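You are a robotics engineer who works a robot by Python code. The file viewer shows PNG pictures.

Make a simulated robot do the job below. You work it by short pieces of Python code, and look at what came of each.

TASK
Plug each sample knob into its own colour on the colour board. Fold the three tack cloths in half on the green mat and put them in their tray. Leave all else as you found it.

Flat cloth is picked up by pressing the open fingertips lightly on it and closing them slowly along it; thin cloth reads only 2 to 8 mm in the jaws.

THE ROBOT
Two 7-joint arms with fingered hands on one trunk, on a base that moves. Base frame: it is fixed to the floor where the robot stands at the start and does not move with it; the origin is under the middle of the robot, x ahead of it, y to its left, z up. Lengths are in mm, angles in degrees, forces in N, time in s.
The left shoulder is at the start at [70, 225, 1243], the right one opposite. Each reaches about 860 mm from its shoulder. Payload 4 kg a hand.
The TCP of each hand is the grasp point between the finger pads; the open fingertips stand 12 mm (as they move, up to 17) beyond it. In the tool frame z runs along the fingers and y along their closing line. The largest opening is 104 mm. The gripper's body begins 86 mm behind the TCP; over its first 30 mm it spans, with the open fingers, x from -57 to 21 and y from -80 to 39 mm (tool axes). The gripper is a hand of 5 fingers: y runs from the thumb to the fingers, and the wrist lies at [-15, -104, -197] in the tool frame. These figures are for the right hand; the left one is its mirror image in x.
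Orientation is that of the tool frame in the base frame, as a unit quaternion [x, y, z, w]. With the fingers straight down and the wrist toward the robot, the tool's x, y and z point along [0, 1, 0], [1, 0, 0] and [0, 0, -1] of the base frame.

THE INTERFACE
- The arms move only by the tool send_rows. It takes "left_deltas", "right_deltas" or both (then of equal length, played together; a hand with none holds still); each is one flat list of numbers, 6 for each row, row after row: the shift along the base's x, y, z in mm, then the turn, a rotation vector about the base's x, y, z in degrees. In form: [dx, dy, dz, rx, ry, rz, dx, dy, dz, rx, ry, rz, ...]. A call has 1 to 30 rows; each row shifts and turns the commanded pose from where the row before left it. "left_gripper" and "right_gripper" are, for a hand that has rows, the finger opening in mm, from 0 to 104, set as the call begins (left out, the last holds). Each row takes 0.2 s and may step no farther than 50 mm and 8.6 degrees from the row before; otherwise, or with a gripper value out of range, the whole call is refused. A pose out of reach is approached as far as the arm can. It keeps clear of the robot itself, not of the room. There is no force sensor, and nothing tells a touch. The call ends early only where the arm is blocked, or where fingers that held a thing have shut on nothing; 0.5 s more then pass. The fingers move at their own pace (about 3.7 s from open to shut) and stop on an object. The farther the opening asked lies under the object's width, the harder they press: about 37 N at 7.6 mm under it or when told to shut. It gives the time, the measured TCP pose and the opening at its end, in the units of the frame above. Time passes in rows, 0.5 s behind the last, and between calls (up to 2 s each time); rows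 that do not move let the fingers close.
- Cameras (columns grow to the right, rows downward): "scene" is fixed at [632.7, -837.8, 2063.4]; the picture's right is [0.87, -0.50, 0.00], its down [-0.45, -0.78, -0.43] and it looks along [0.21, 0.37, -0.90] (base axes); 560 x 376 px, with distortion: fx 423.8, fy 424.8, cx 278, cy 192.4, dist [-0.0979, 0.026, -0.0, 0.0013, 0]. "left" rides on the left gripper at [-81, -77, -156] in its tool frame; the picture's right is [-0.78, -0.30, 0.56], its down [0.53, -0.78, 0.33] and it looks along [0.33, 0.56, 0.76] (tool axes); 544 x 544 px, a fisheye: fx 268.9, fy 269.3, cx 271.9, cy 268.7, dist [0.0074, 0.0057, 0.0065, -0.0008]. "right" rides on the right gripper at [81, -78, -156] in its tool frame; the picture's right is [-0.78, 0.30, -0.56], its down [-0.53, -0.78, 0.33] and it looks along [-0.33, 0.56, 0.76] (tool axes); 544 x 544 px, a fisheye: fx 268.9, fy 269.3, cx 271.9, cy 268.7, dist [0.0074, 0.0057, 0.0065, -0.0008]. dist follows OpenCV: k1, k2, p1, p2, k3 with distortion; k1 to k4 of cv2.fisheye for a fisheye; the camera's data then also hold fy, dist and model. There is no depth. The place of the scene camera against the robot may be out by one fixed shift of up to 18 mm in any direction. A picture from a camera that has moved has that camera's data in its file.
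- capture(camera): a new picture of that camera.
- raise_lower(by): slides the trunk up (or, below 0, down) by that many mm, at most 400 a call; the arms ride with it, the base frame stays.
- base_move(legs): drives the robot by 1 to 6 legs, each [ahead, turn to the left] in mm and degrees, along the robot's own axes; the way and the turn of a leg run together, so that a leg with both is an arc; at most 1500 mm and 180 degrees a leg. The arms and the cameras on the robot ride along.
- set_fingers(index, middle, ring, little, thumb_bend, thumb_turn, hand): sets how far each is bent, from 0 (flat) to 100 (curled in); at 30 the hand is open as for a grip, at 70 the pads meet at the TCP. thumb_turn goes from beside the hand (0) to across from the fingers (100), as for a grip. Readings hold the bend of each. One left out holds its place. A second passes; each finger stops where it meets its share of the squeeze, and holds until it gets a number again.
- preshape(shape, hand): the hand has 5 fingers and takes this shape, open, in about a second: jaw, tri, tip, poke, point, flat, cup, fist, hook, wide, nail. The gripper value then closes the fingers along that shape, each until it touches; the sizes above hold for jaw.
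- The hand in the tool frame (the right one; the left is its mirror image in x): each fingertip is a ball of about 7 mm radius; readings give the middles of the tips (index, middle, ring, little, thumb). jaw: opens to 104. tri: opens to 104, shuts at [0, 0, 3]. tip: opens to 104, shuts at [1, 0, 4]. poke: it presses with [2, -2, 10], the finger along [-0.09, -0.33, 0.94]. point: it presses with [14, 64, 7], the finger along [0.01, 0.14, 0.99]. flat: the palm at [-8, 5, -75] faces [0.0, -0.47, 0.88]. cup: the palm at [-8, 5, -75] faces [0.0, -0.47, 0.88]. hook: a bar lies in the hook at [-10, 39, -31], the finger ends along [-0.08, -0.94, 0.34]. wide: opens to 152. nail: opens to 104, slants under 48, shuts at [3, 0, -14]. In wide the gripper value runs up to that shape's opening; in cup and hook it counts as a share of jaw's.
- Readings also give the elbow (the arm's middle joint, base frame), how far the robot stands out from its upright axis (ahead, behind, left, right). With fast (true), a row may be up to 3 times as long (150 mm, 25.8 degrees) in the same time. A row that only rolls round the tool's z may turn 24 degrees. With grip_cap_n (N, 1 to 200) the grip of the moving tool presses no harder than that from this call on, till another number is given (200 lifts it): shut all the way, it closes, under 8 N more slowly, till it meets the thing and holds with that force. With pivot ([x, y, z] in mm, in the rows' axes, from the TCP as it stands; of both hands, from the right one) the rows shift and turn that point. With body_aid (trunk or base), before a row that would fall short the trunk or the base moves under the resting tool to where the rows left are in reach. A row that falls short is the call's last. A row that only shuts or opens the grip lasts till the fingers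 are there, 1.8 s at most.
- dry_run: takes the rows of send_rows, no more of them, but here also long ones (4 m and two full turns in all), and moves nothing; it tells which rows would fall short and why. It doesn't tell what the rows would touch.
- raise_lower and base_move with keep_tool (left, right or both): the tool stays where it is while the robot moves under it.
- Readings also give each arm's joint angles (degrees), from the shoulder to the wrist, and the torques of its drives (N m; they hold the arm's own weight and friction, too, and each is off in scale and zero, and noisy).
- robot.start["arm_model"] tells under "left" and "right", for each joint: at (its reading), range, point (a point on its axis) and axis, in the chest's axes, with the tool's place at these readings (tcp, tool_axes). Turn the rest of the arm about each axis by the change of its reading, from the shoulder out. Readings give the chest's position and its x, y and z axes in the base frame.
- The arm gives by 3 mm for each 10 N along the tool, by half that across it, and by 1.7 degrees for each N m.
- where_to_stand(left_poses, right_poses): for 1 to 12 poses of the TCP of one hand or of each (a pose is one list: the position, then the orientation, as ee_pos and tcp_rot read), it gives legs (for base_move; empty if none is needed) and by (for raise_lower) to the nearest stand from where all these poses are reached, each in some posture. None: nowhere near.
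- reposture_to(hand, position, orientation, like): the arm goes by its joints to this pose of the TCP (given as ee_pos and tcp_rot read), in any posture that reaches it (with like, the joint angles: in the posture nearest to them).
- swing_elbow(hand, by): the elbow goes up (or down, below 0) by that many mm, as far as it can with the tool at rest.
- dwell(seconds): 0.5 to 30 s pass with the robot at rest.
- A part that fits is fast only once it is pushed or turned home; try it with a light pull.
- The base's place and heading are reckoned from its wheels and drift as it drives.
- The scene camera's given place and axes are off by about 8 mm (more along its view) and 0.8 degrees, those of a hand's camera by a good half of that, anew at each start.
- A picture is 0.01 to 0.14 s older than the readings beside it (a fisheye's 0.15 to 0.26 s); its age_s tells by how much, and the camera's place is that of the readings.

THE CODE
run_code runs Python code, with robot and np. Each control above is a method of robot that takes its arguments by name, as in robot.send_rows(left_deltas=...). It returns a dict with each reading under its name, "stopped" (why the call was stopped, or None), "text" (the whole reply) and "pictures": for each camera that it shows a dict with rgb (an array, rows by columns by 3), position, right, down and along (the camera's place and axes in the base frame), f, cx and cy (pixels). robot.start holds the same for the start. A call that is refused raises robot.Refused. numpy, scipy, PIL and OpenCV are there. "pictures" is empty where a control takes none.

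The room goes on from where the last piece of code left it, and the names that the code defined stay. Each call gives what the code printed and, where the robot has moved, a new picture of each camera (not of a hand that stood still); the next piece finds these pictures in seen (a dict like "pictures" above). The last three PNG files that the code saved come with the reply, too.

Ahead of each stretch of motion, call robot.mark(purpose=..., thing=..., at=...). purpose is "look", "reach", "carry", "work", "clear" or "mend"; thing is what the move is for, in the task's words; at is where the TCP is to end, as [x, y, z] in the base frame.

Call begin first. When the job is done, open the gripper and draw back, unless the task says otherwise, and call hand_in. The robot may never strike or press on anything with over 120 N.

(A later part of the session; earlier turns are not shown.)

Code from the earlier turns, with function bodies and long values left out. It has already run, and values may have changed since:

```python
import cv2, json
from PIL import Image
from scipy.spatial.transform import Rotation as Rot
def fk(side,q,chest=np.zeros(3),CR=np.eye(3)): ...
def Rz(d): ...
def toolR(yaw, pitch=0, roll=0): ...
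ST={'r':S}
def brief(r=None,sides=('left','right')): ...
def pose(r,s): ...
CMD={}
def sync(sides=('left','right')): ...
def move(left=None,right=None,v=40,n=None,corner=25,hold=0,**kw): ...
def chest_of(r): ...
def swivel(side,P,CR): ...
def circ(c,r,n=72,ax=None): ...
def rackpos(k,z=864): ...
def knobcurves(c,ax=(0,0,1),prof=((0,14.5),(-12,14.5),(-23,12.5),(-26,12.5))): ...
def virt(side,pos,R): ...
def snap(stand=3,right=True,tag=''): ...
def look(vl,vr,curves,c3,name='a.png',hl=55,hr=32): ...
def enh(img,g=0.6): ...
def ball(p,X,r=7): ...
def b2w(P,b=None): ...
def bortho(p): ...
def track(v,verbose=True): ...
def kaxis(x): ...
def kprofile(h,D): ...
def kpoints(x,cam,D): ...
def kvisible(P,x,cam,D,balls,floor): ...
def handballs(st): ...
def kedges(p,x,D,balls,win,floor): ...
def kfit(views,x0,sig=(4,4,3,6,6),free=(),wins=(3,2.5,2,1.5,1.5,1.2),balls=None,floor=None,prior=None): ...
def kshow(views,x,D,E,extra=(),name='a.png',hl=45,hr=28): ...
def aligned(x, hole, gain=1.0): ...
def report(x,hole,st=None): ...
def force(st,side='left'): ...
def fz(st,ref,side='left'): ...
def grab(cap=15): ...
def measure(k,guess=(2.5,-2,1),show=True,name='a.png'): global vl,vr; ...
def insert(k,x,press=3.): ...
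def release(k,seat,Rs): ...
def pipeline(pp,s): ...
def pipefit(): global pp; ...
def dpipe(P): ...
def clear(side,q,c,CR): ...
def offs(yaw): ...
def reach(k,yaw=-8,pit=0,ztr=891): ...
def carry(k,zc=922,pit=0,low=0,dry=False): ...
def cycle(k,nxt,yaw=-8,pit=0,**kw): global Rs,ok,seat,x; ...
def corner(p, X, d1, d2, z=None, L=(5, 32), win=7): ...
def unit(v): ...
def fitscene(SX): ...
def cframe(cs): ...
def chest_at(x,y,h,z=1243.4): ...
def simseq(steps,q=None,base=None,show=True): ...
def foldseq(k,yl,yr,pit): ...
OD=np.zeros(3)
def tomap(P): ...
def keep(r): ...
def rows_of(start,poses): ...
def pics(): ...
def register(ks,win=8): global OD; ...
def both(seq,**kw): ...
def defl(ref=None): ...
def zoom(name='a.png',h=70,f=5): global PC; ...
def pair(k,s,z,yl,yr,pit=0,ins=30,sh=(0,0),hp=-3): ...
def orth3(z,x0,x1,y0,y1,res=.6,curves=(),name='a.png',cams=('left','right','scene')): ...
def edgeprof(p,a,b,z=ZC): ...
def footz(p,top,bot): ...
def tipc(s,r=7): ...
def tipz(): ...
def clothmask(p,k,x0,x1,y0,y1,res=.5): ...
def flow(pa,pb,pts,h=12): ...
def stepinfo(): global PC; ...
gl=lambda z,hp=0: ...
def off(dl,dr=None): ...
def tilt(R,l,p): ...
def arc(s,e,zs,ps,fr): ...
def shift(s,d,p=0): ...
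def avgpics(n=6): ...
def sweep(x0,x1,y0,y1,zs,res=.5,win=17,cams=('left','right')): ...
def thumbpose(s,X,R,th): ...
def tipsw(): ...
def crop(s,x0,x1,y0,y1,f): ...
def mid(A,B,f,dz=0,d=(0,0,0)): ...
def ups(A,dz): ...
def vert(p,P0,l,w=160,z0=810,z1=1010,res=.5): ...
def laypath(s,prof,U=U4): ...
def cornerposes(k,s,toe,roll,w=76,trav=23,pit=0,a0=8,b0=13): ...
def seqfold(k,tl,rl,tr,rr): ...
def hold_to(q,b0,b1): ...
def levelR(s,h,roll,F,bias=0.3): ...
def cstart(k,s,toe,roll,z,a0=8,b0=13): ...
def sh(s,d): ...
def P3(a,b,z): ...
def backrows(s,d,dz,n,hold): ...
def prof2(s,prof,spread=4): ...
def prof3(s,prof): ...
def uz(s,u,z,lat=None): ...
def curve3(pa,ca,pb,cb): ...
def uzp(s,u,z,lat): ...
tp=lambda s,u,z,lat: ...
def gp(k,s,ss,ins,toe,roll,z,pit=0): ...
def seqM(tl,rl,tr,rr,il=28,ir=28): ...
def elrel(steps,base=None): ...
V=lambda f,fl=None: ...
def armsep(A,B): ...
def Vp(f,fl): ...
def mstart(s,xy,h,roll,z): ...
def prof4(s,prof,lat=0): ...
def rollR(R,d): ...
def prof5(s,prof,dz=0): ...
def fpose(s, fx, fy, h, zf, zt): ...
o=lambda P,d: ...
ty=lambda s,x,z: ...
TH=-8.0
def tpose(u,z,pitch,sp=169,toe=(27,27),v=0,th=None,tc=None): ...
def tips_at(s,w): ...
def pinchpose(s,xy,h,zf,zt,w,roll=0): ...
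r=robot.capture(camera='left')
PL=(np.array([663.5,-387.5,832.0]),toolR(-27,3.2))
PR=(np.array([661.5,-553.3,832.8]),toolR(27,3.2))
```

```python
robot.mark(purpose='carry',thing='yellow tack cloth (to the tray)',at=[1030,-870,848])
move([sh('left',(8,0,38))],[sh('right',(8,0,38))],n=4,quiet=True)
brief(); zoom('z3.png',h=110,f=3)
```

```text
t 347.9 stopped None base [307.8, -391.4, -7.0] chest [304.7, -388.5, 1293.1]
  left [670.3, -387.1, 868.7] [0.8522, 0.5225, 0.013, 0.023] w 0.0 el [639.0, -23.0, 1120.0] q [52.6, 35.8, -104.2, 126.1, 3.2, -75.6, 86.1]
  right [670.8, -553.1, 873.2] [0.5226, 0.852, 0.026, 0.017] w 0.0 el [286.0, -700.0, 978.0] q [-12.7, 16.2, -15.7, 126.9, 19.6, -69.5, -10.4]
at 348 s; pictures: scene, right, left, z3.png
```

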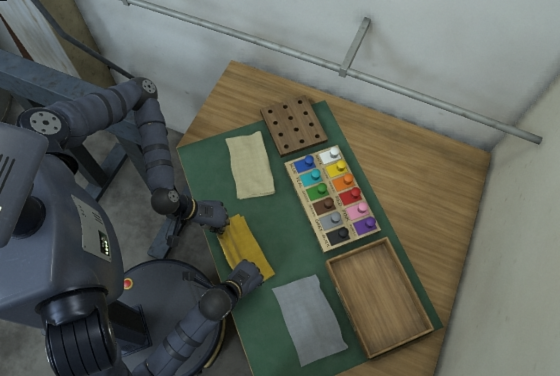

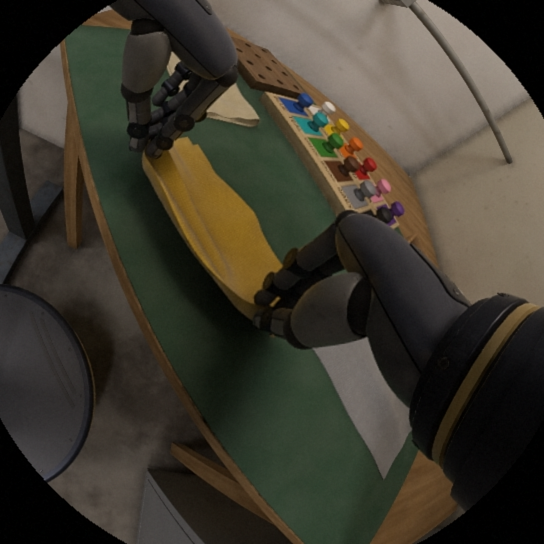

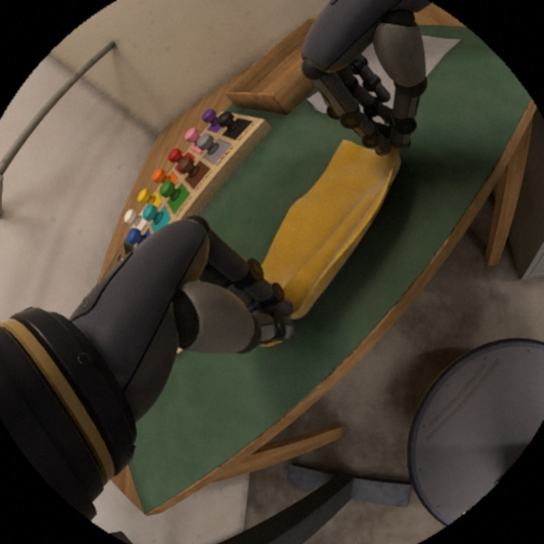

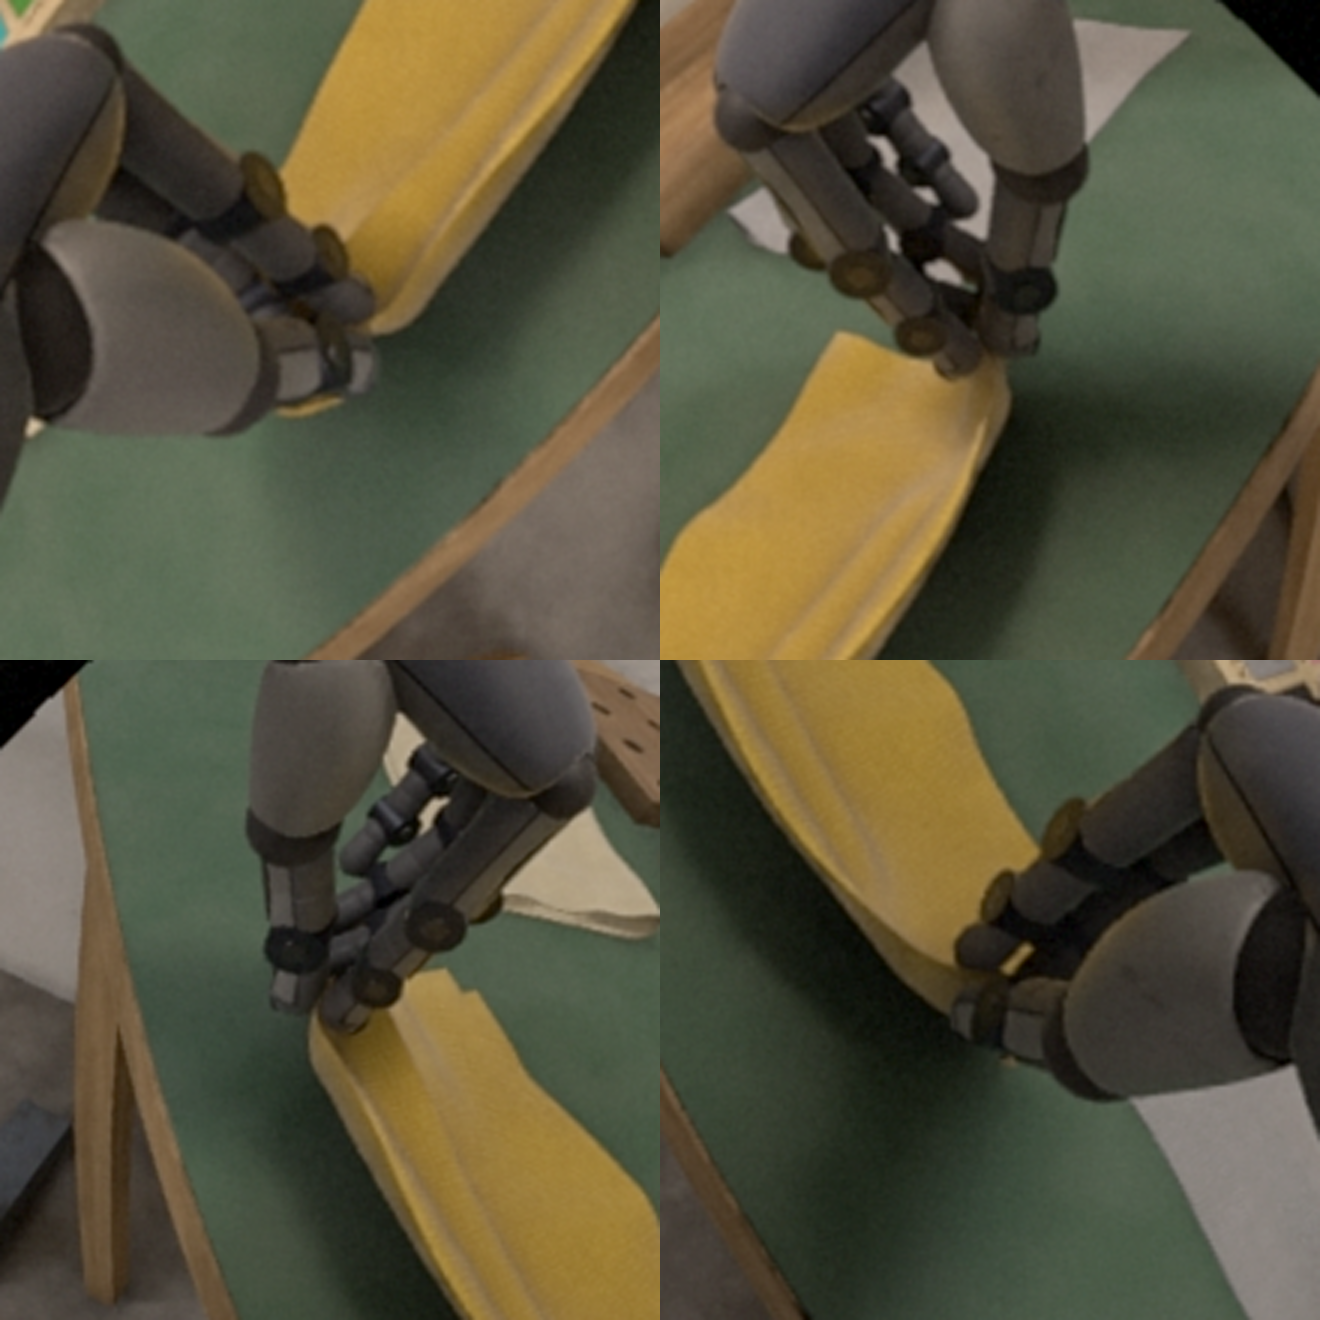

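```python
def pair(c,h,z,sp=168,toe=(27,27),pitch=3):
    return tpose(0,z,pitch,sp,toe,0,h,np.array(c,float))
for T in((442,-412,-24,1293),(450,-405,-17,1293),(470,-410,-20,1293)):
    print('---',T)
    A=pair((735,-480),-2,988,169)
    st=[('lift',*A),('swing','right',0),('base',T),('pre',*tpose(-150,985,8,toe=(30,24))),('rim',*tpose(-30,930,12,toe=(30,24))),('lay',*tpose(55,848,20,toe=(30,24))),('up',*tpose(30,900,15,toe=(30,24))),
        ('g_pre',*pair((830,-740),-7.4,890)),('g_pin',*pair((830,-740),-7.4,833)),('g_up',*pair((815,-738),-7.4,985)),('rim',*tpose(-30,930,12,toe=(30,24))),('lay',*tpose(55,855,20,toe=(30,24))),('up',*tpose(20,930,10,toe=(30,24))),
        ('c_pre',*pair((912,-224),-16,900)),('c_pin',*pair((912,-224),-16,833)),('c_up',*pair((870,-230),-16,990)),('mid',*pair((840,-480),-14,995))]
    simseq(st)
```

```text
--- (442, -412, -24, 1293)
lift       l: tre 84 lim j4 14 j4 129 j6 -78 sw 83 wr [330, 97, -113] | r: cab 118 lim j4 14 j4 130 j6 -94 sw 16 wr [354, -192, -113] | arms 40
swing right [ 411. -698.  978.] -> [ 407. -621.  968.]
base (442, -412, -24, 1293) l: tre 154 cab 365 r: tre 488 cab 127 foot 73
pre        l: tre 284 lim j4 17 j4 108 j6 -89 sw 78 wr [353, -41, -124] | r: cab 38 lim j4 16 j4 112 j6 -93 sw 7 wr [428, -322, -125] | arms 39
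rim        l: tre 299 lim j6 29 j4 87 j6 -68 sw 82 wr [457, -11, -187] | r: cab 42 lim j6 24 j4 84 j6 -74 sw 3 wr [531, -292, -189] | arms 40
lay        l: tre 296 lim j2 29 j4 60 j6 -48 sw 85 wr [516, 6, -288] | r: cab 66 lim j2 26 j4 49 j6 -48 sw -1 wr [590, -275, -290] | arms 40
up         l: tre 296 lim j2 30 j4 73 j6 -56 sw 85 wr [506, 3, -224] | r: cab 79 lim j2 26 j4 65 j6 -61 sw 1 wr [580, -278, -226] | arms 40
g_pre      l: tre 286 lim j6 34 j4 101 j6 -81 sw 75 wr [354, -31, -211] | r: cab 45 lim j2 28 j4 103 j6 -85 sw 9 wr [437, -308, -210] | arms 39
g_pin      l: tre 278 lim j2 34 j4 94 j6 -75 sw 75 wr [354, -31, -268] | r: cab 46 lim j6 31 j4 95 j6 -76 sw 9 wr [437, -308, -267] | arms 39
g_up       l: tre 280 lim j6 22 j4 112 j6 -93 sw 74 wr [339, -35, -116] | r: cab 35 lim j6 15 j4 114 j6 -100 sw 9 wr [422, -312, -115] | arms 39
rim        l: tre 298 lim j6 25 j4 87 j6 -68 sw 81 wr [457, -11, -187] | r: cab 39 lim j6 18 j4 84 j6 -73 sw 4 wr [531, -292, -189] | arms 39
lay        l: tre 295 lim j2 30 j4 61 j6 -49 sw 84 wr [516, 6, -281] | r: cab 63 lim j2 26 j4 51 j6 -49 sw -1 wr [590, -275, -283] | arms 40
up         l: tre 296 lim j2 31 j4 77 j6 -59 sw 83 wr [511, 4, -183] | r: cab 75 lim j2 26 j4 69 j6 -70 sw 3 wr [585, -277, -184] | arms 40
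c_pre      l: tre 178 lim j4 21 j4 116 j6 -5 sw 129 wr [237, 493, -201] | r: cab 97 lim j2 -14 j4 79 j6 -64 sw -31 wr [278, 206, -200] | arms 39
c_pin      l: tre 138 lim j3 -17 j4 107 j6 -4 sw 127 wr [237, 493, -268] | r: cab 166 lim j2 -14 j4 70 j6 -54 sw -31 wr [278, 206, -267] | arms 39
c_up       l: tre 145 lim j3 7 j4 132 j6 -4 sw 134 wr [201, 470, -111] | r: cab 166 lim j2 -16 j4 96 j6 -79 sw -32 wr [242, 184, -110] | arms 39
mid        l: tre 213 lim j4 -3 j4 146 j6 -70 sw 87 wr [271, 226, -106] | r: cab 166 lim j2 -14 j4 128 j6 -96 sw -26 wr [321, -60, -105] | arms 39
--- (450, -405, -17, 1293)
lift       l: tre 84 lim j4 14 j4 129 j6 -78 sw 83 wr [330, 97, -113] | r: cab 118 lim j4 14 j4 130 j6 -94 sw 16 wr [354, -192, -113] | arms 40
swing right [ 411. -698.  978.] -> [ 407. -621.  968.]
base (450, -405, -17, 1293) l: tre 154 cab 409 r: tre 488 cab 144 foot 67
pre        l: tre 257 lim j4 17 j4 102 j6 -86 sw 77 wr [340, -93, -124] | r: cab 42 lim j4 14 j4 117 j6 -95 sw 10 wr [380, -380, -125] | arms 40
rim        l: tre 285 lim j2 25 j4 80 j6 -65 sw 81 wr [446, -76, -187] | r: cab 46 lim j6 22 j4 91 j6 -76 sw 5 wr [486, -364, -189] | arms 40
lay        l: tre 282 lim j2 17 j4 49 j6 -44 sw 83 wr [507, -66, -288] | r: cab 73 lim j2 31 j4 60 j6 -52 sw 0 wr [547, -354, -290] | arms 40
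up         l: tre 283 lim j2 18 j4 64 j6 -53 sw 83 wr [497, -68, -224] | r: cab 90 lim j2 31 j4 74 j6 -65 sw 3 wr [536, -356, -226] | arms 40
g_pre      l: tre 270 lim j2 24 j4 95 j6 -79 sw 73 wr [342, -83, -211] | r: cab 50 lim j6 29 j4 108 j6 -86 sw 12 wr [390, -368, -210] | arms 39
g_pin      l: tre 261 lim j2 25 j4 87 j6 -72 sw 73 wr [342, -83, -268] | r: cab 51 lim j6 30 j4 100 j6 -77 sw 12 wr [390, -368, -267] | arms 39
g_up       l: tre 263 lim j6 24 j4 106 j6 -91 sw 73 wr [327, -85, -116] | r: cab 37 lim j6 14 j4 119 j6 -101 sw 12 wr [376, -371, -115] | arms 39
rim        l: tre 283 lim j2 26 j4 80 j6 -65 sw 80 wr [446, -76, -187] | r: cab 41 lim j6 17 j4 91 j6 -76 sw 6 wr [486, -364, -189] | arms 39
lay        l: tre 282 lim j2 18 j4 50 j6 -45 sw 82 wr [507, -66, -281] | r: cab 70 lim j2 31 j4 62 j6 -53 sw 1 wr [547, -354, -283] | arms 40
up         l: tre 283 lim j2 19 j4 68 j6 -57 sw 82 wr [502, -67, -183] | r: cab 86 lim j2 31 j4 78 j6 -74 sw 5 wr [541, -355, -184] | arms 40
c_pre      l: tre 168 lim j4 23 j4 116 j6 -14 sw 118 wr [290, 451, -200] | r: cab 105 lim j2 -12 j4 87 j6 -65 sw -34 wr [295, 162, -200] | arms 39
c_pin      l: tre 137 lim j4 29 j4 107 j6 -7 sw 125 wr [290, 451, -268] | r: cab 161 lim j2 -12 j4 78 j6 -56 sw -34 wr [295, 162, -267] | arms 39
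c_up       l: tre 142 lim j4 12 j4 132 j6 -23 sw 112 wr [251, 433, -110] | r: cab 161 lim j2 -15 j4 103 j6 -80 sw -35 wr [257, 144, -110] | arms 39
mid        l: tre 212 lim j4 0 j4 142 j6 -70 sw 88 wr [291, 182, -106] | r: cab 161 lim j2 -13 j4 135 j6 -97 sw -27 wr [306, -107, -105] | arms 39
--- (470, -410, -20, 1293)
lift       l: tre 84 lim j4 14 j4 129 j6 -78 sw 83 wr [330, 97, -113] | r: cab 118 lim j4 14 j4 130 j6 -94 sw 16 wr [354, -192, -113] | arms 40
swing right [ 411. -698.  978.] -> [ 407. -621.  968.]
base (470, -410, -20, 1293) l: tre 154 cab 402 r: tre 488 cab 137 foot 75
pre        l: tre 279 lim j4 17 j4 107 j6 -91 sw 76 wr [324, -77, -124] | r: cab 44 lim j4 14 j4 119 j6 -95 sw 10 wr [378, -362, -125] | arms 40
rim        l: tre 296 lim j6 27 j4 87 j6 -70 sw 81 wr [429, -55, -187] | r: cab 47 lim j6 22 j4 93 j6 -77 sw 5 wr [484, -340, -189] | arms 40
lay        l: tre 292 lim j2 24 j4 60 j6 -50 sw 84 wr [489, -42, -288] | r: cab 74 lim j2 29 j4 63 j6 -53 sw 0 wr [544, -327, -290] | arms 40
up         l: tre 292 lim j2 24 j4 73 j6 -58 sw 84 wr [479, -44, -224] | r: cab 90 lim j2 29 j4 77 j6 -66 sw 2 wr [534, -329, -226] | arms 40
g_pre      l: tre 284 lim j2 29 j4 100 j6 -83 sw 73 wr [325, -67, -211] | r: cab 51 lim j6 29 j4 110 j6 -86 sw 12 wr [389, -349, -210] | arms 39
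g_pin      l: tre 276 lim j2 28 j4 93 j6 -77 sw 73 wr [325, -67, -268] | r: cab 52 lim j6 30 j4 102 j6 -78 sw 12 wr [389, -349, -267] | arms 39
g_up       l: tre 278 lim j6 20 j4 110 j6 -95 sw 72 wr [311, -70, -116] | r: cab 38 lim j6 14 j4 121 j6 -101 sw 12 wr [374, -353, -115] | arms 39
rim        l: tre 294 lim j6 23 j4 87 j6 -70 sw 80 wr [429, -55, -187] | r: cab 42 lim j6 17 j4 93 j6 -77 sw 6 wr [484, -340, -189] | arms 39
lay        l: tre 291 lim j2 24 j4 61 j6 -51 sw 83 wr [489, -42, -281] | r: cab 71 lim j2 29 j4 65 j6 -54 sw 1 wr [544, -327, -283] | arms 40
up         l: tre 292 lim j2 25 j4 77 j6 -61 sw 82 wr [484, -43, -183] | r: cab 87 lim j2 30 j4 81 j6 -75 sw 4 wr [539, -328, -184] | arms 40
c_pre      l: tre 176 lim j4 18 j4 119 j6 -9 sw 125 wr [245, 464, -201] | r: cab 106 lim j2 -12 j4 88 j6 -65 sw -35 wr [266, 175, -200] | arms 39
c_pin      l: tre 146 lim j3 2 j4 110 j6 -9 sw 133 wr [245, 464, -268] | r: cab 155 lim j2 -12 j4 79 j6 -55 sw -35 wr [266, 175, -267] | arms 39
c_up       l: tre 147 lim j4 9 j4 135 j6 -9 sw 129 wr [208, 444, -110] | r: cab 155 lim j2 -14 j4 104 j6 -79 sw -36 wr [228, 155, -110] | arms 39
mid        l: tre 217 lim j4 -5 j4 147 j6 -75 sw 84 wr [260, 195, -106] | r: cab 155 lim j2 -12 j4 136 j6 -97 sw -29 wr [291, -93, -105] | arms 39
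at 348 s; pictures: none, as the robot has not moved
```

```python
A=pair((745,-488),-2,990,168)
move([mid(CMD['left'],A[0],.45,25),A[0]],[mid(CMD['right'],A[1],.45,25),A[1]],v=28,hold=1)
brief(); PC=pics()
c,CR=chest_of(ST['r']); print('sw',swivel('right',fk('right',np.array(ST['r']['right_joint angles']),c,CR)[2],CR))
l=Rz(-2)[:2,1]; P0=np.array([745,-488.])
Image.fromarray(np.hstack([vert(PC[s],P0,l) for s in('left','right')])).save('yv1.png')
```

```text
left tre 83 pipe 171 cab 411 wall 353 table 93 lim 14 | el [ 683.1  -31.  1196.3] sw 82
right tre 465 pipe 451 cab 110 wall 454 table 93 lim 13 | el [ 418.7 -702.6  981.1] sw 17
arms 39
t 350.0 stopped None base [307.8, -391.4, -7.0] chest [304.6, -388.4, 1292.8]
  left [747.0, -404.5, 988.7] [0.8612, 0.5076, 0.021, 0.014] w 0.0 el [684.0, -32.0, 1198.0] q [70.4, 35.4, -93.0, 126.9, 30.2, -77.1, 74.9]
  right [743.5, -571.4, 992.2] [0.5387, 0.8421, 0.016, 0.022] w 0.0 el [421.0, -700.0, 981.0] q [11.4, 13.2, -13.2, 128.1, 24.1, -94.6, -4.7]
sw 16.27083357729543
at 350 s; pictures: scene, right, left, yv1.png
```

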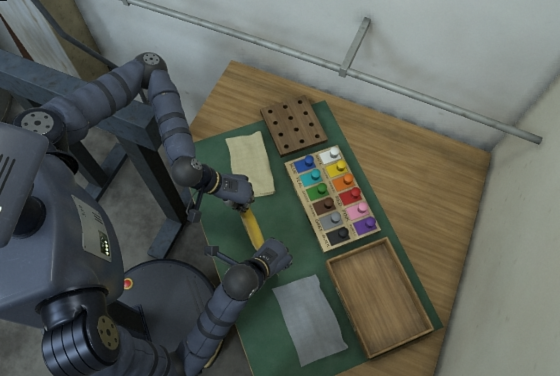

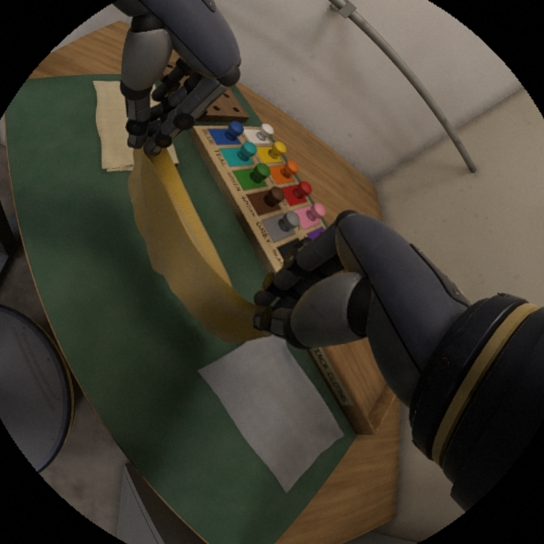

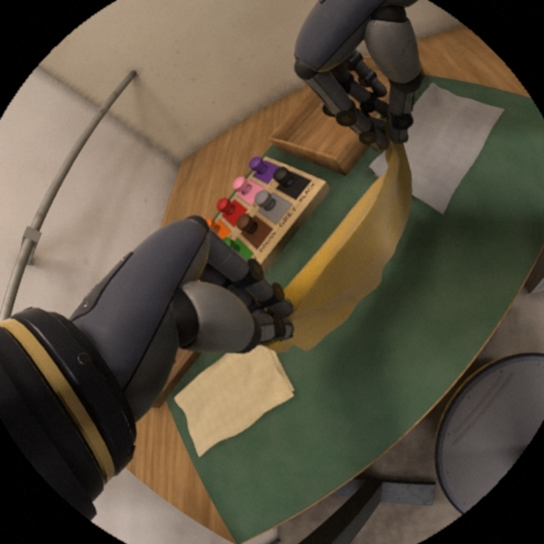

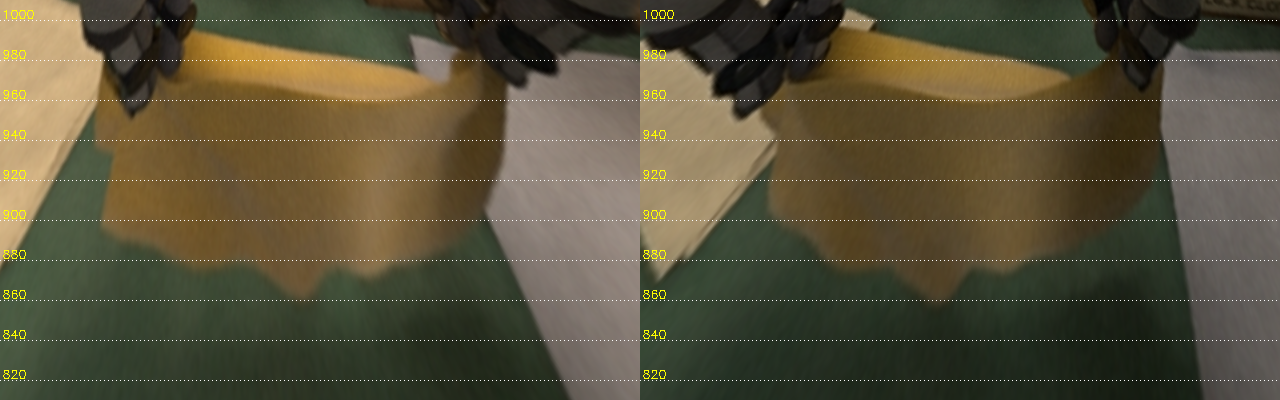

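```python
robot.mark(purpose='carry',thing='yellow tack cloth (to the tray)',at=[1030,-870,848])
def swv(s):
    c,CR=chest_of(ST['r']); return round(swivel(s,fk(s,np.array(ST['r'][s+'_joint angles']),c,CR)[2],CR),1)
r=keep(robot.swing_elbow(hand='right',by=-12)); print(r['text'].split('\n')[0],r['stopped'],swv('right'),r['right_elbow'])
off={s:(CMD[s][0]-pose(ST['r'],s)[0]) for s in CMD}; print(off)
brief()
simseq([('base',(450,-410,-21,1293)),('pre',*tpose(-150,985,8,toe=(30,24))),('rim',*tpose(-30,930,12,toe=(30,24))),('lay',*tpose(55,848,20,toe=(30,24)))]);
```

```text
t: 351.3 None 9.8 [419.0, -669.0, 974.0]
{'left': array([ 1. , -0.4,  1.6]), 'right': array([-1.3, -1.1, -2.1])}
t 351.3 stopped None base [307.8, -391.4, -7.0] chest [304.8, -387.5, 1293.2]
  left [746.9, -403.7, 988.4] [0.8612, 0.5076, 0.021, 0.015] w 0.0 el [683.0, -32.0, 1198.0] q [70.3, 35.4, -93.0, 127.0, 30.0, -77.1, 74.9]
  right [743.4, -570.8, 992.1] [0.5387, 0.8421, 0.016, 0.022] w 0.0 el [419.0, -669.0, 974.0] q [10.1, 7.6, -9.8, 128.1, 21.1, -96.7, -10.3]
base (450, -410, -21, 1293) l: tre 157 cab 383 r: tre 495 cab 85 foot 72
pre        l: tre 277 lim j4 19 j4 106 j6 -88 sw 77 wr [344, -64, -124] | r: cab 7 lim j4 17 j4 115 j6 -89 sw 18 wr [403, -348, -125] | arms 39
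rim        l: tre 294 lim j6 29 j4 85 j6 -67 sw 82 wr [449, -40, -187] | r: cab 11 lim j6 28 j4 88 j6 -71 sw 13 wr [508, -324, -189] | arms 40
lay        l: tre 291 lim j2 24 j4 57 j6 -47 sw 85 wr [509, -26, -288] | r: cab 39 lim j2 32 j4 56 j6 -47 sw 8 wr [569, -310, -290] | arms 40
at 351 s; pictures: scene
```

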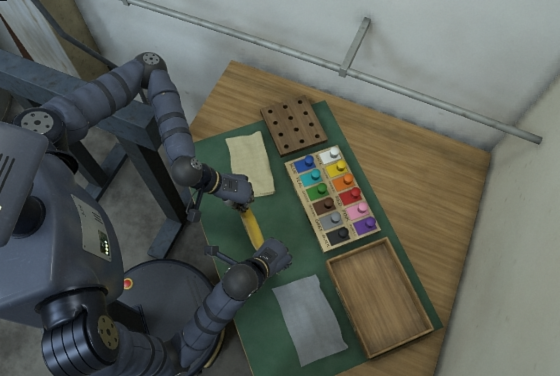

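```python
for T in((500,-400,-20,1293),(520,-405,-24,1293),(540,-410,-26,1293)):
    print('---',T)
    st=[('base',T),('pre',*tpose(-140,985,8,toe=(30,24))),('rim',*tpose(-30,930,12,toe=(30,24))),('lay',*tpose(55,848,20,toe=(30,24))),('up',*tpose(30,900,15,toe=(30,24))),
        ('g_pre',*pair((830,-740),-7.4,890)),('g_pin',*pair((830,-740),-7.4,833)),('g_up',*pair((825,-738),-7.4,985)),('rim',*tpose(-30,930,12,toe=(30,24))),('lay',*tpose(55,855,20,toe=(30,24)))]
    simseq(st)
# chest outline seen from the scene camera
print(robot.start['text'][:1500])
```

```text
--- (500, -400, -20, 1293)
base (500, -400, -20, 1293) l: tre 157 cab 410 r: tre 495 cab 103 foot 73
pre        l: tre 286 lim j4 18 j4 106 j6 -93 sw 75 wr [309, -95, -124] | r: cab 20 lim j4 16 j4 120 j6 -90 sw 21 wr [363, -380, -125] | arms 39
rim        l: tre 297 lim j2 24 j4 89 j6 -73 sw 80 wr [404, -74, -187] | r: cab 23 lim j4 26 j4 97 j6 -74 sw 16 wr [459, -360, -189] | arms 40
lay        l: tre 293 lim j2 22 j4 63 j6 -55 sw 84 wr [465, -61, -288] | r: cab 51 lim j2 35 j4 69 j6 -52 sw 10 wr [519, -347, -290] | arms 40
up         l: tre 294 lim j2 23 j4 76 j6 -62 sw 83 wr [454, -64, -224] | r: cab 75 lim j2 35 j4 82 j6 -65 sw 12 wr [509, -349, -226] | arms 40
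g_pre      l: tre 288 lim j2 25 j4 100 j6 -86 sw 72 wr [301, -86, -211] | r: cab 31 lim j4 32 j4 112 j6 -81 sw 24 wr [364, -369, -210] | arms 39
g_pin      l: tre 281 lim j2 25 j4 93 j6 -80 sw 71 wr [301, -86, -268] | r: cab 32 lim j4 32 j4 105 j6 -73 sw 24 wr [364, -369, -267] | arms 39
g_up       l: tre 284 lim j6 18 j4 110 j6 -97 sw 71 wr [295, -86, -116] | r: cab 13 lim j6 20 j4 123 j6 -95 sw 24 wr [359, -369, -115] | arms 39
rim        l: tre 296 lim j6 20 j4 89 j6 -74 sw 79 wr [404, -74, -187] | r: cab 17 lim j6 22 j4 97 j6 -74 sw 17 wr [459, -360, -189] | arms 39
lay        l: tre 293 lim j2 23 j4 64 j6 -56 sw 83 wr [465, -61, -281] | r: cab 48 lim j2 35 j4 71 j6 -53 sw 11 wr [519, -347, -283] | arms 40
--- (520, -405, -24, 1293)
base (520, -405, -24, 1293) l: tre 157 cab 403 r: tre 495 cab 96 foot 84
pre        l: tre 307 lim j6 17 j4 111 j6 -98 sw 75 wr [295, -76, -124] | r: cab 21 lim j4 16 j4 121 j6 -90 sw 21 wr [369, -357, -125] | arms 39
rim        l: tre 311 lim j6 19 j4 95 j6 -78 sw 81 wr [388, -49, -187] | r: cab 25 lim j4 25 j4 99 j6 -75 sw 15 wr [462, -330, -189] | arms 40
lay        l: tre 309 lim j2 28 j4 72 j6 -61 sw 85 wr [448, -32, -288] | r: cab 53 lim j2 33 j4 71 j6 -53 sw 9 wr [522, -313, -290] | arms 40
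up         l: tre 309 lim j2 29 j4 84 j6 -68 sw 84 wr [437, -35, -224] | r: cab 76 lim j2 33 j4 83 j6 -65 sw 12 wr [512, -316, -226] | arms 40
g_pre      l: tre 306 lim j6 24 j4 105 j6 -91 sw 71 wr [286, -69, -211] | r: cab 32 lim j4 31 j4 113 j6 -82 sw 24 wr [368, -346, -210] | arms 39
g_pin      l: tre 301 lim j6 25 j4 98 j6 -84 sw 71 wr [286, -69, -268] | r: cab 33 lim j4 31 j4 106 j6 -74 sw 24 wr [368, -346, -267] | arms 39
g_up       l: tre 302 lim j6 12 j4 115 j6 -103 sw 70 wr [280, -69, -116] | r: cab 14 lim j6 20 j4 124 j6 -95 sw 23 wr [363, -346, -115] | arms 39
rim        l: tre 311 lim j6 15 j4 95 j6 -79 sw 79 wr [388, -49, -187] | r: cab 18 lim j6 22 j4 99 j6 -75 sw 16 wr [462, -330, -189] | arms 39
lay        l: tre 309 lim j2 29 j4 74 j6 -62 sw 84 wr [448, -32, -281] | r: cab 49 lim j2 33 j4 72 j6 -53 sw 10 wr [522, -313, -283] | arms 40
--- (540, -410, -26, 1293)
base (540, -410, -26, 1293) l: tre 157 cab 401 r: tre 495 cab 93 foot 96
pre        l: tre 321 lim j6 13 j4 114 j6 -102 sw 73 wr [277, -70, -124] | r: cab 23 lim j4 16 j4 123 j6 -91 sw 21 wr [361, -348, -125] | arms 38
rim        l: tre 322 lim j6 15 j4 100 j6 -83 sw 80 wr [370, -40, -187] | r: cab 27 lim j4 23 j4 101 j6 -76 sw 15 wr [454, -318, -189] | arms 40
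lay        l: tre 322 lim j2 31 j4 78 j6 -66 sw 86 wr [428, -21, -288] | r: cab 54 lim j2 32 j4 74 j6 -54 sw 10 wr [512, -299, -290] | arms 40
up         l: tre 322 lim j2 32 j4 89 j6 -72 sw 84 wr [418, -24, -224] | r: cab 77 lim j2 32 j4 86 j6 -66 sw 12 wr [502, -302, -226] | arms 40
g_pre      l: tre 320 lim j6 20 j4 108 j6 -95 sw 69 wr [268, -63, -211] | r: cab 34 lim j4 29 j4 115 j6 -82 sw 24 wr [360, -337, -210] | arms 39
g_pin      l: tre 316 lim j6 21 j4 101 j6 -88 sw 69 wr [268, -63, -268] | r: cab 35 lim j4 29 j4 108 j6 -74 sw 24 wr [360, -337, -267] | arms 39
g_up       l: tre 317 lim j6 8 j4 118 j6 -107 sw 69 wr [262, -63, -116] | r: cab 16 lim j4 18 j4 126 j6 -96 sw 24 wr [355, -338, -115] | arms 39
rim        l: tre 322 lim j6 11 j4 100 j6 -83 sw 79 wr [370, -40, -187] | r: cab 19 lim j4 21 j4 101 j6 -75 sw 16 wr [454, -318, -189] | arms 39
lay        l: tre 322 lim j2 32 j4 80 j6 -67 sw 84 wr [428, -21, -281] | r: cab 50 lim j2 33 j4 75 j6 -54 sw 11 wr [512, -299, -283] | arms 40
t: 0.0
left_ee_pos: [588.1, 165.1, 1047.7]
left_tcp_rot: [0.706, 0.708, 0.0, 0.0]
left_gripper_width: 103.7
left_shape: jaw
left_bend: [30.0, 30.0, 30.0, 30.0, 30.0, 97.0]
left_fingertips: [[-6.4, 58.0, 3.5], [11.1, 58.8, 3.3], [28.0, 59.3, -0.3], [43.1, 56.5, -19.0], [0.4, -58.5, 2.0]]
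left_joint angles: [51.2, 28.1, -36.2, 106.3, 31.4, -99.9, 40.1]
left_joint torques: [19.36, 1.46, 4.39, 2.18, -0.3, 0.8, -0.49]
left_elbow: [311.0, 370.0, 1070.0]
right_ee_pos: [528.5, -321.1, 1075.0]
right_tcp_rot: [0.706, 0.708, -0.001, -0.001]
right_gripper_width: 103.7
right_shape: jaw
right_bend: [30.0, 30.0, 30.0, 30.0, 30.0, 97.0]
right_fingertips: [[6.5, 58.3, 3.7], [-11.1, 59.4, 4.1], [-27.7, 59.2, 0.5], [-43.3, 57.3, -19.3], [0.1, -59.4, 1.7]]
right_joint angles: [51.6, 64.9, -37.7, 116.3, -121.3, 83.1, -140.4]
right_joint torques: [10.2, 6.03, 10.62, 1.28, -0.55, -1.03, -0.19]
right_elbow: [198.0, -519.0, 1162.0]
trunk travel left (down, up): [-738.0, 202.0]
robot x, y, heading: [-0.8, -2.4, -0.1]
stands out: [660.0, 270.0, 450.0, 600.0]
chest position: [0.2, -0.1, 1243.3]
chest axes: [[1.0, 0.0, -0.0002], [0.0, 1.0, 0.0001], [0.0002, -0.0001, 1.0]]
at 351 s; pictures: none, as the robot has not moved
```

```python
T=(492,-414,-19,1293)
simseq([('base',T),('half',*pair((868,-690),-10,988,168,(33,20),6)),('pre',*tpose(-130,980,8,toe=(37,15))),('rim',*tpose(-30,930,12,toe=(37,15))),('lay',*tpose(55,848,18,toe=(37,15)))])
r=keep(robot.base_move(legs=[[150,0],[40,-12]])); sync(); brief(); print(swv('right'))
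```

```text
base (492, -414, -19, 1293) l: tre 157 cab 406 r: tre 495 cab 91 foot 84
half       l: tre 286 lim j4 18 j4 119 j6 -85 sw 79 wr [323, -3, -117] | r: cab 50 lim j4 15 j4 128 j6 -92 sw 15 wr [355, -288, -118] | arms 38
pre        l: tre 297 lim j4 26 j4 107 j6 -84 sw 78 wr [327, -71, -128] | r: cab 27 lim j4 16 j4 122 j6 -87 sw 18 wr [359, -355, -131] | arms 38
rim        l: tre 300 lim j2 29 j4 90 j6 -67 sw 82 wr [412, -54, -186] | r: cab 31 lim j4 24 j4 102 j6 -72 sw 13 wr [445, -339, -190] | arms 39
lay        l: tre 296 lim j2 25 j4 65 j6 -48 sw 85 wr [478, -42, -280] | r: cab 52 lim j2 33 j4 74 j6 -49 sw 9 wr [512, -326, -287] | arms 39
t 354.4 stopped None base [495.1, -414.8, -19.1] chest [490.4, -414.8, 1293.1]
  left [919.4, -523.6, 989.0] [0.9101, 0.4135, 0.019, 0.017] w 0.0 el [936.0, -146.0, 1198.0] q [70.3, 35.5, -92.9, 127.0, 30.1, -77.1, 74.8]
  right [880.8, -686.7, 991.6] [0.625, 0.7802, 0.013, 0.024] w 0.0 el [542.0, -714.0, 974.0] q [10.1, 7.8, -9.9, 128.0, 21.1, -96.6, -10.2]
10.0
at 355 s; pictures: scene, right, left
```

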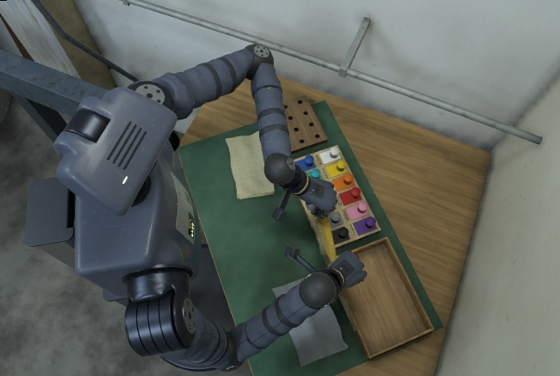

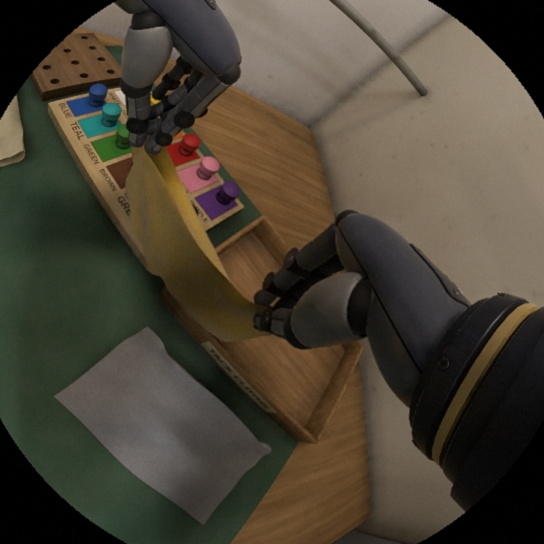

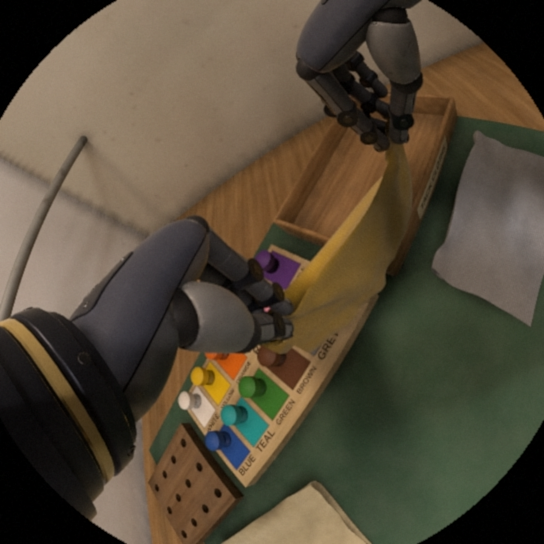

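```python
PC=avgpics(4)
TRAY=np.array([[904,-620],[1104,-648],[1065,-935],[865,-907.]])
orth3(862,780,1150,-980,-580,.7,curves=[TRAY],name='tr1.png')
Image.fromarray(np.hstack([cv2.resize(enh(PC[s]['rgb'],.7),None,fx=1.7,fy=1.7,interpolation=cv2.INTER_CUBIC) for s in('left','right')])).save('tr1b.png')
for s in('left','right'):
    v={'side':s,'cal':PC[s]}; track(v)
```

```text
left n 18 med px 0.06 board seems shifted [-4.75, -3.18]
right n 15 med px 0.07 board seems shifted [-5.31, -2.04]
at 355 s; pictures: tr1.png, tr1b.png
```

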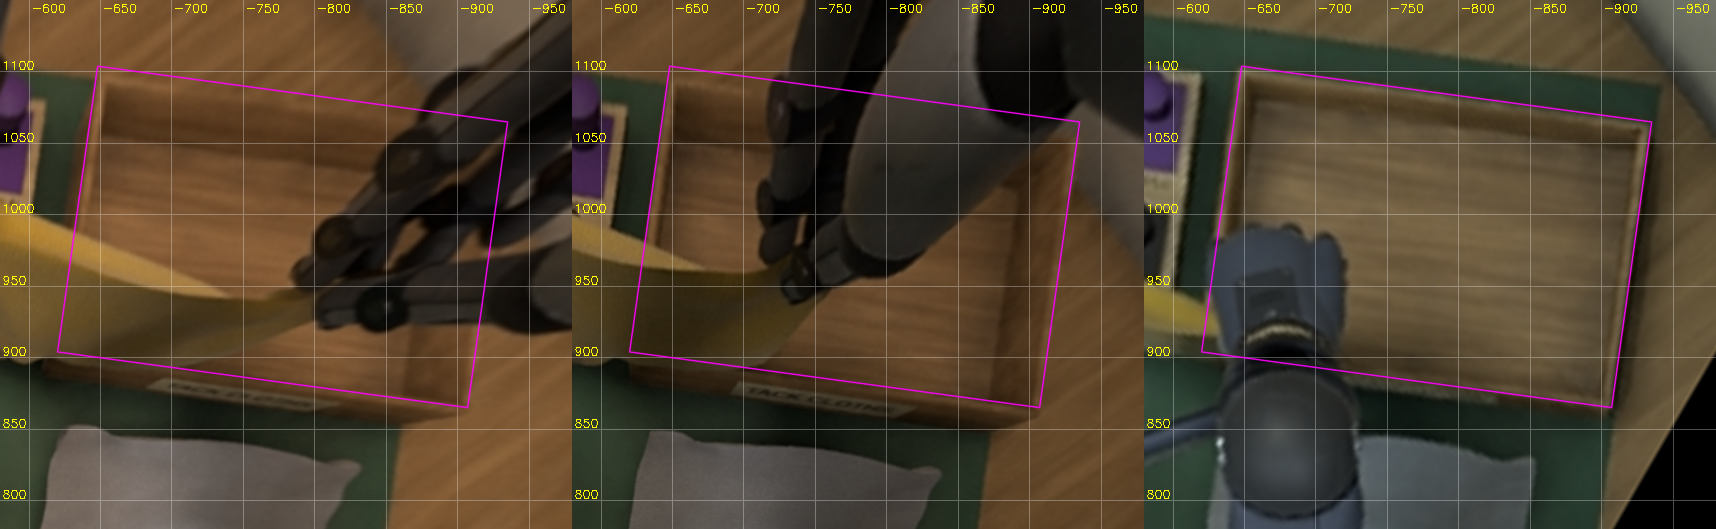

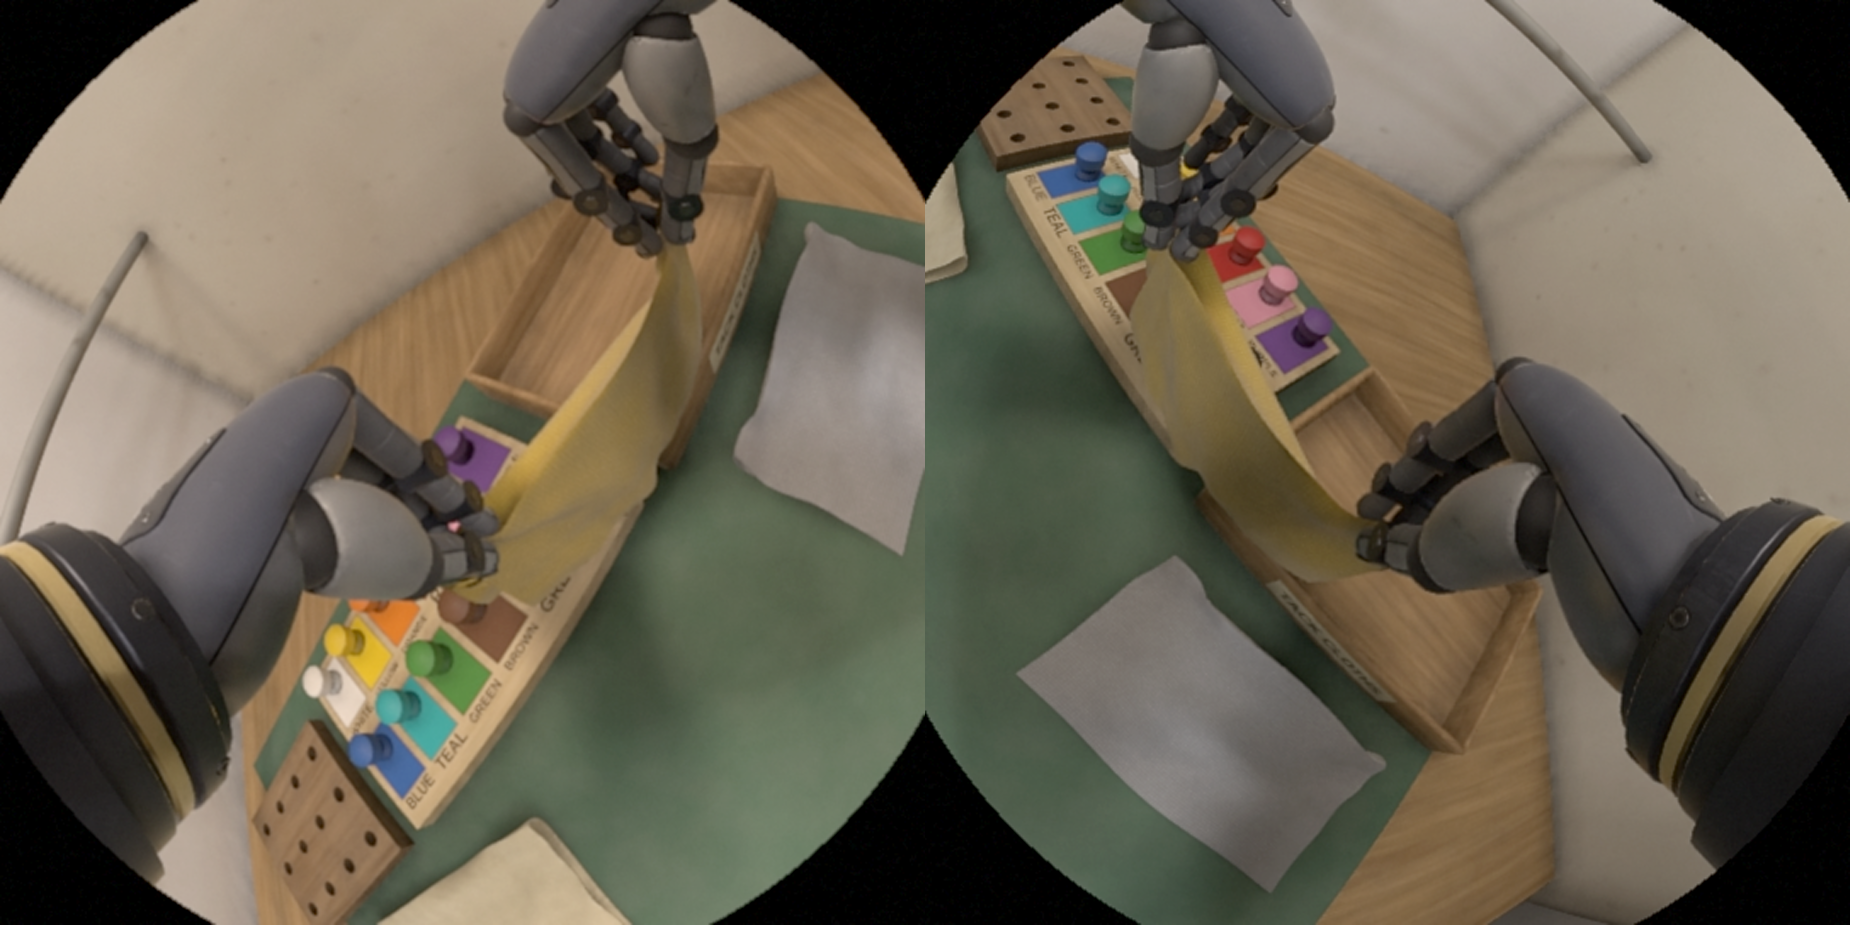

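```python
OD=np.array(OD)+[5,2.6,0]; keep(ST['raw']); sync(); print(OD)
TOE=(36,16)
A=tpose(-112,990,8,168,TOE,v=62)
move([A[0]],[A[1]],v=30); brief(); print(swv('right'))
simseq([('pre',*tpose(-112,980,9,toe=TOE)),('rim',*tpose(-30,930,12,toe=TOE)),('lay',*tpose(55,848,18,toe=TOE))]);
```

```text
[ 2.   4.3 -0.1]
left tre 287 pipe 45 cab 327 wall 224 table 200 lim 18 | el [ 944.7 -254.1 1182.5] sw 79
right tre 610 pipe 424 cab 51 wall 200 table 95 lim 16 | el [ 508.8 -745.4  978.2] sw 15
arms 37
t 356.9 stopped None base [495.1, -414.8, -19.1] chest [495.6, -413.1, 1293.5]
  left [893.5, -618.2, 989.9] [0.9188, 0.3888, 0.059, 0.0341] w 0.0 el [945.0, -255.0, 1182.0] q [70.1, 15.8, -94.3, 116.7, 25.4, -84.4, 77.1]
  right [870.9, -784.8, 989.2] [0.6545, 0.7528, 0.037, 0.06] w 0.0 el [500.0, -765.0, 984.0] q [5.2, 18.6, 3.7, 126.3, 33.9, -86.6, -14.0]
19.6
pre        l: tre 299 lim j2 28 j4 105 j6 -84 sw 78 wr [337, -71, -130] | r: cab 10 lim j4 18 j4 120 j6 -83 sw 23 wr [372, -356, -134] | arms 37
rim        l: tre 300 lim j2 29 j4 91 j6 -68 sw 81 wr [408, -58, -186] | r: cab 10 lim j4 26 j4 102 j6 -70 sw 19 wr [444, -342, -190] | arms 38
lay        l: tre 297 lim j2 25 j4 65 j6 -49 sw 84 wr [474, -45, -281] | r: cab 32 lim j2 36 j4 74 j6 -48 sw 14 wr [510, -329, -287] | arms 38
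at 357 s; pictures: scene, right, left
```

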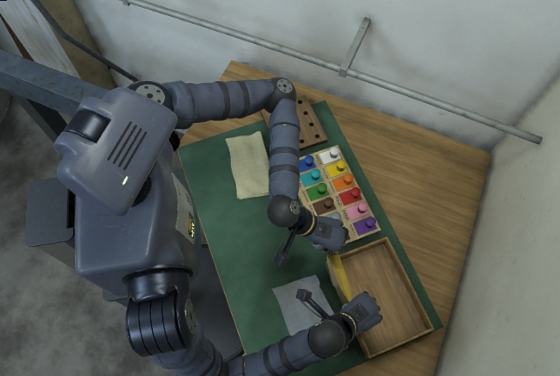

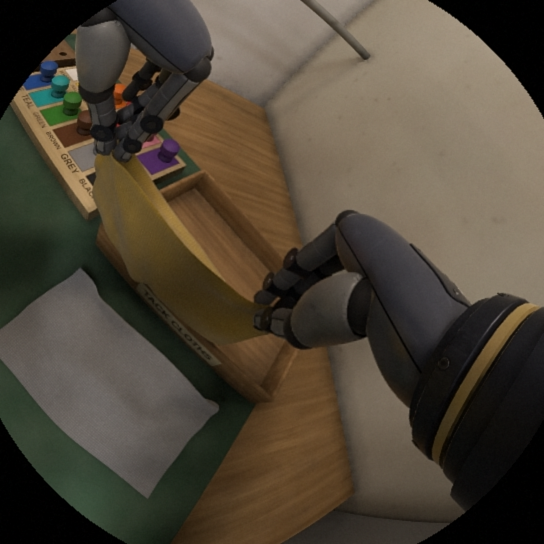

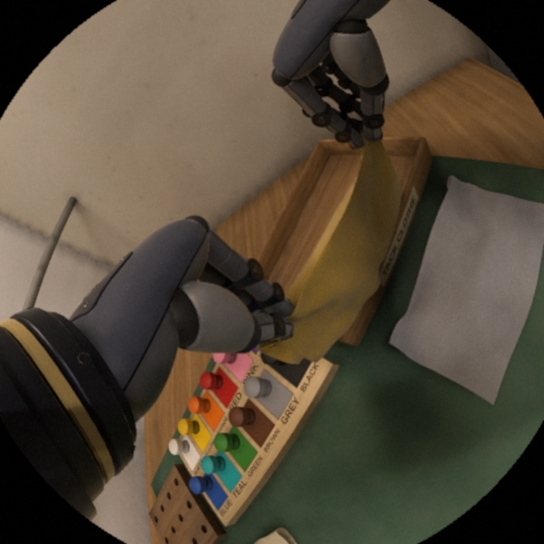

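```python
r=keep(robot.swing_elbow(hand='right',by=-25)); print(r['stopped'],swv('right'),r['right_elbow']); brief()
simseq([('pre',*tpose(-112,975,9,toe=TOE)),('rim',*tpose(-30,930,12,toe=TOE)),('lay',*tpose(55,848,18,toe=TOE))]);
PC=pics(); l=Rz(TH)[:2,1]; P0=(CMD['left'][0][:2]+CMD['right'][0][:2])/2
Image.fromarray(np.hstack([vert(PC[s],P0,l) for s in('left','right')])).save('yv2.png')
```

```text
None 8.4 [524.0, -719.0, 971.0]
t 360.1 stopped None base [495.1, -414.8, -19.1] chest [495.4, -413.3, 1292.5]
  left [893.4, -618.1, 990.0] [0.9188, 0.3888, 0.059, 0.0351] w 0.0 el [945.0, -254.0, 1182.0] q [70.2, 15.9, -94.2, 116.8, 25.5, -84.4, 77.1]
  right [870.2, -785.0, 989.4] [0.6545, 0.7528, 0.038, 0.059] w 0.0 el [524.0, -719.0, 971.0] q [6.5, 9.0, 9.1, 126.4, 29.6, -92.3, -22.6]
pre        l: tre 298 lim j2 28 j4 105 j6 -83 sw 78 wr [337, -71, -134] | r: cab 53 lim j4 18 j4 120 j6 -89 sw 12 wr [372, -356, -137] | arms 37
rim        l: tre 300 lim j2 29 j4 91 j6 -68 sw 81 wr [408, -57, -185] | r: cab 55 lim j4 26 j4 102 j6 -75 sw 8 wr [444, -342, -189] | arms 38
lay        l: tre 296 lim j2 25 j4 65 j6 -49 sw 84 wr [474, -45, -280] | r: cab 75 lim j2 30 j4 74 j6 -52 sw 4 wr [510, -329, -286] | arms 38
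at 360 s; pictures: scene, yv2.png
```

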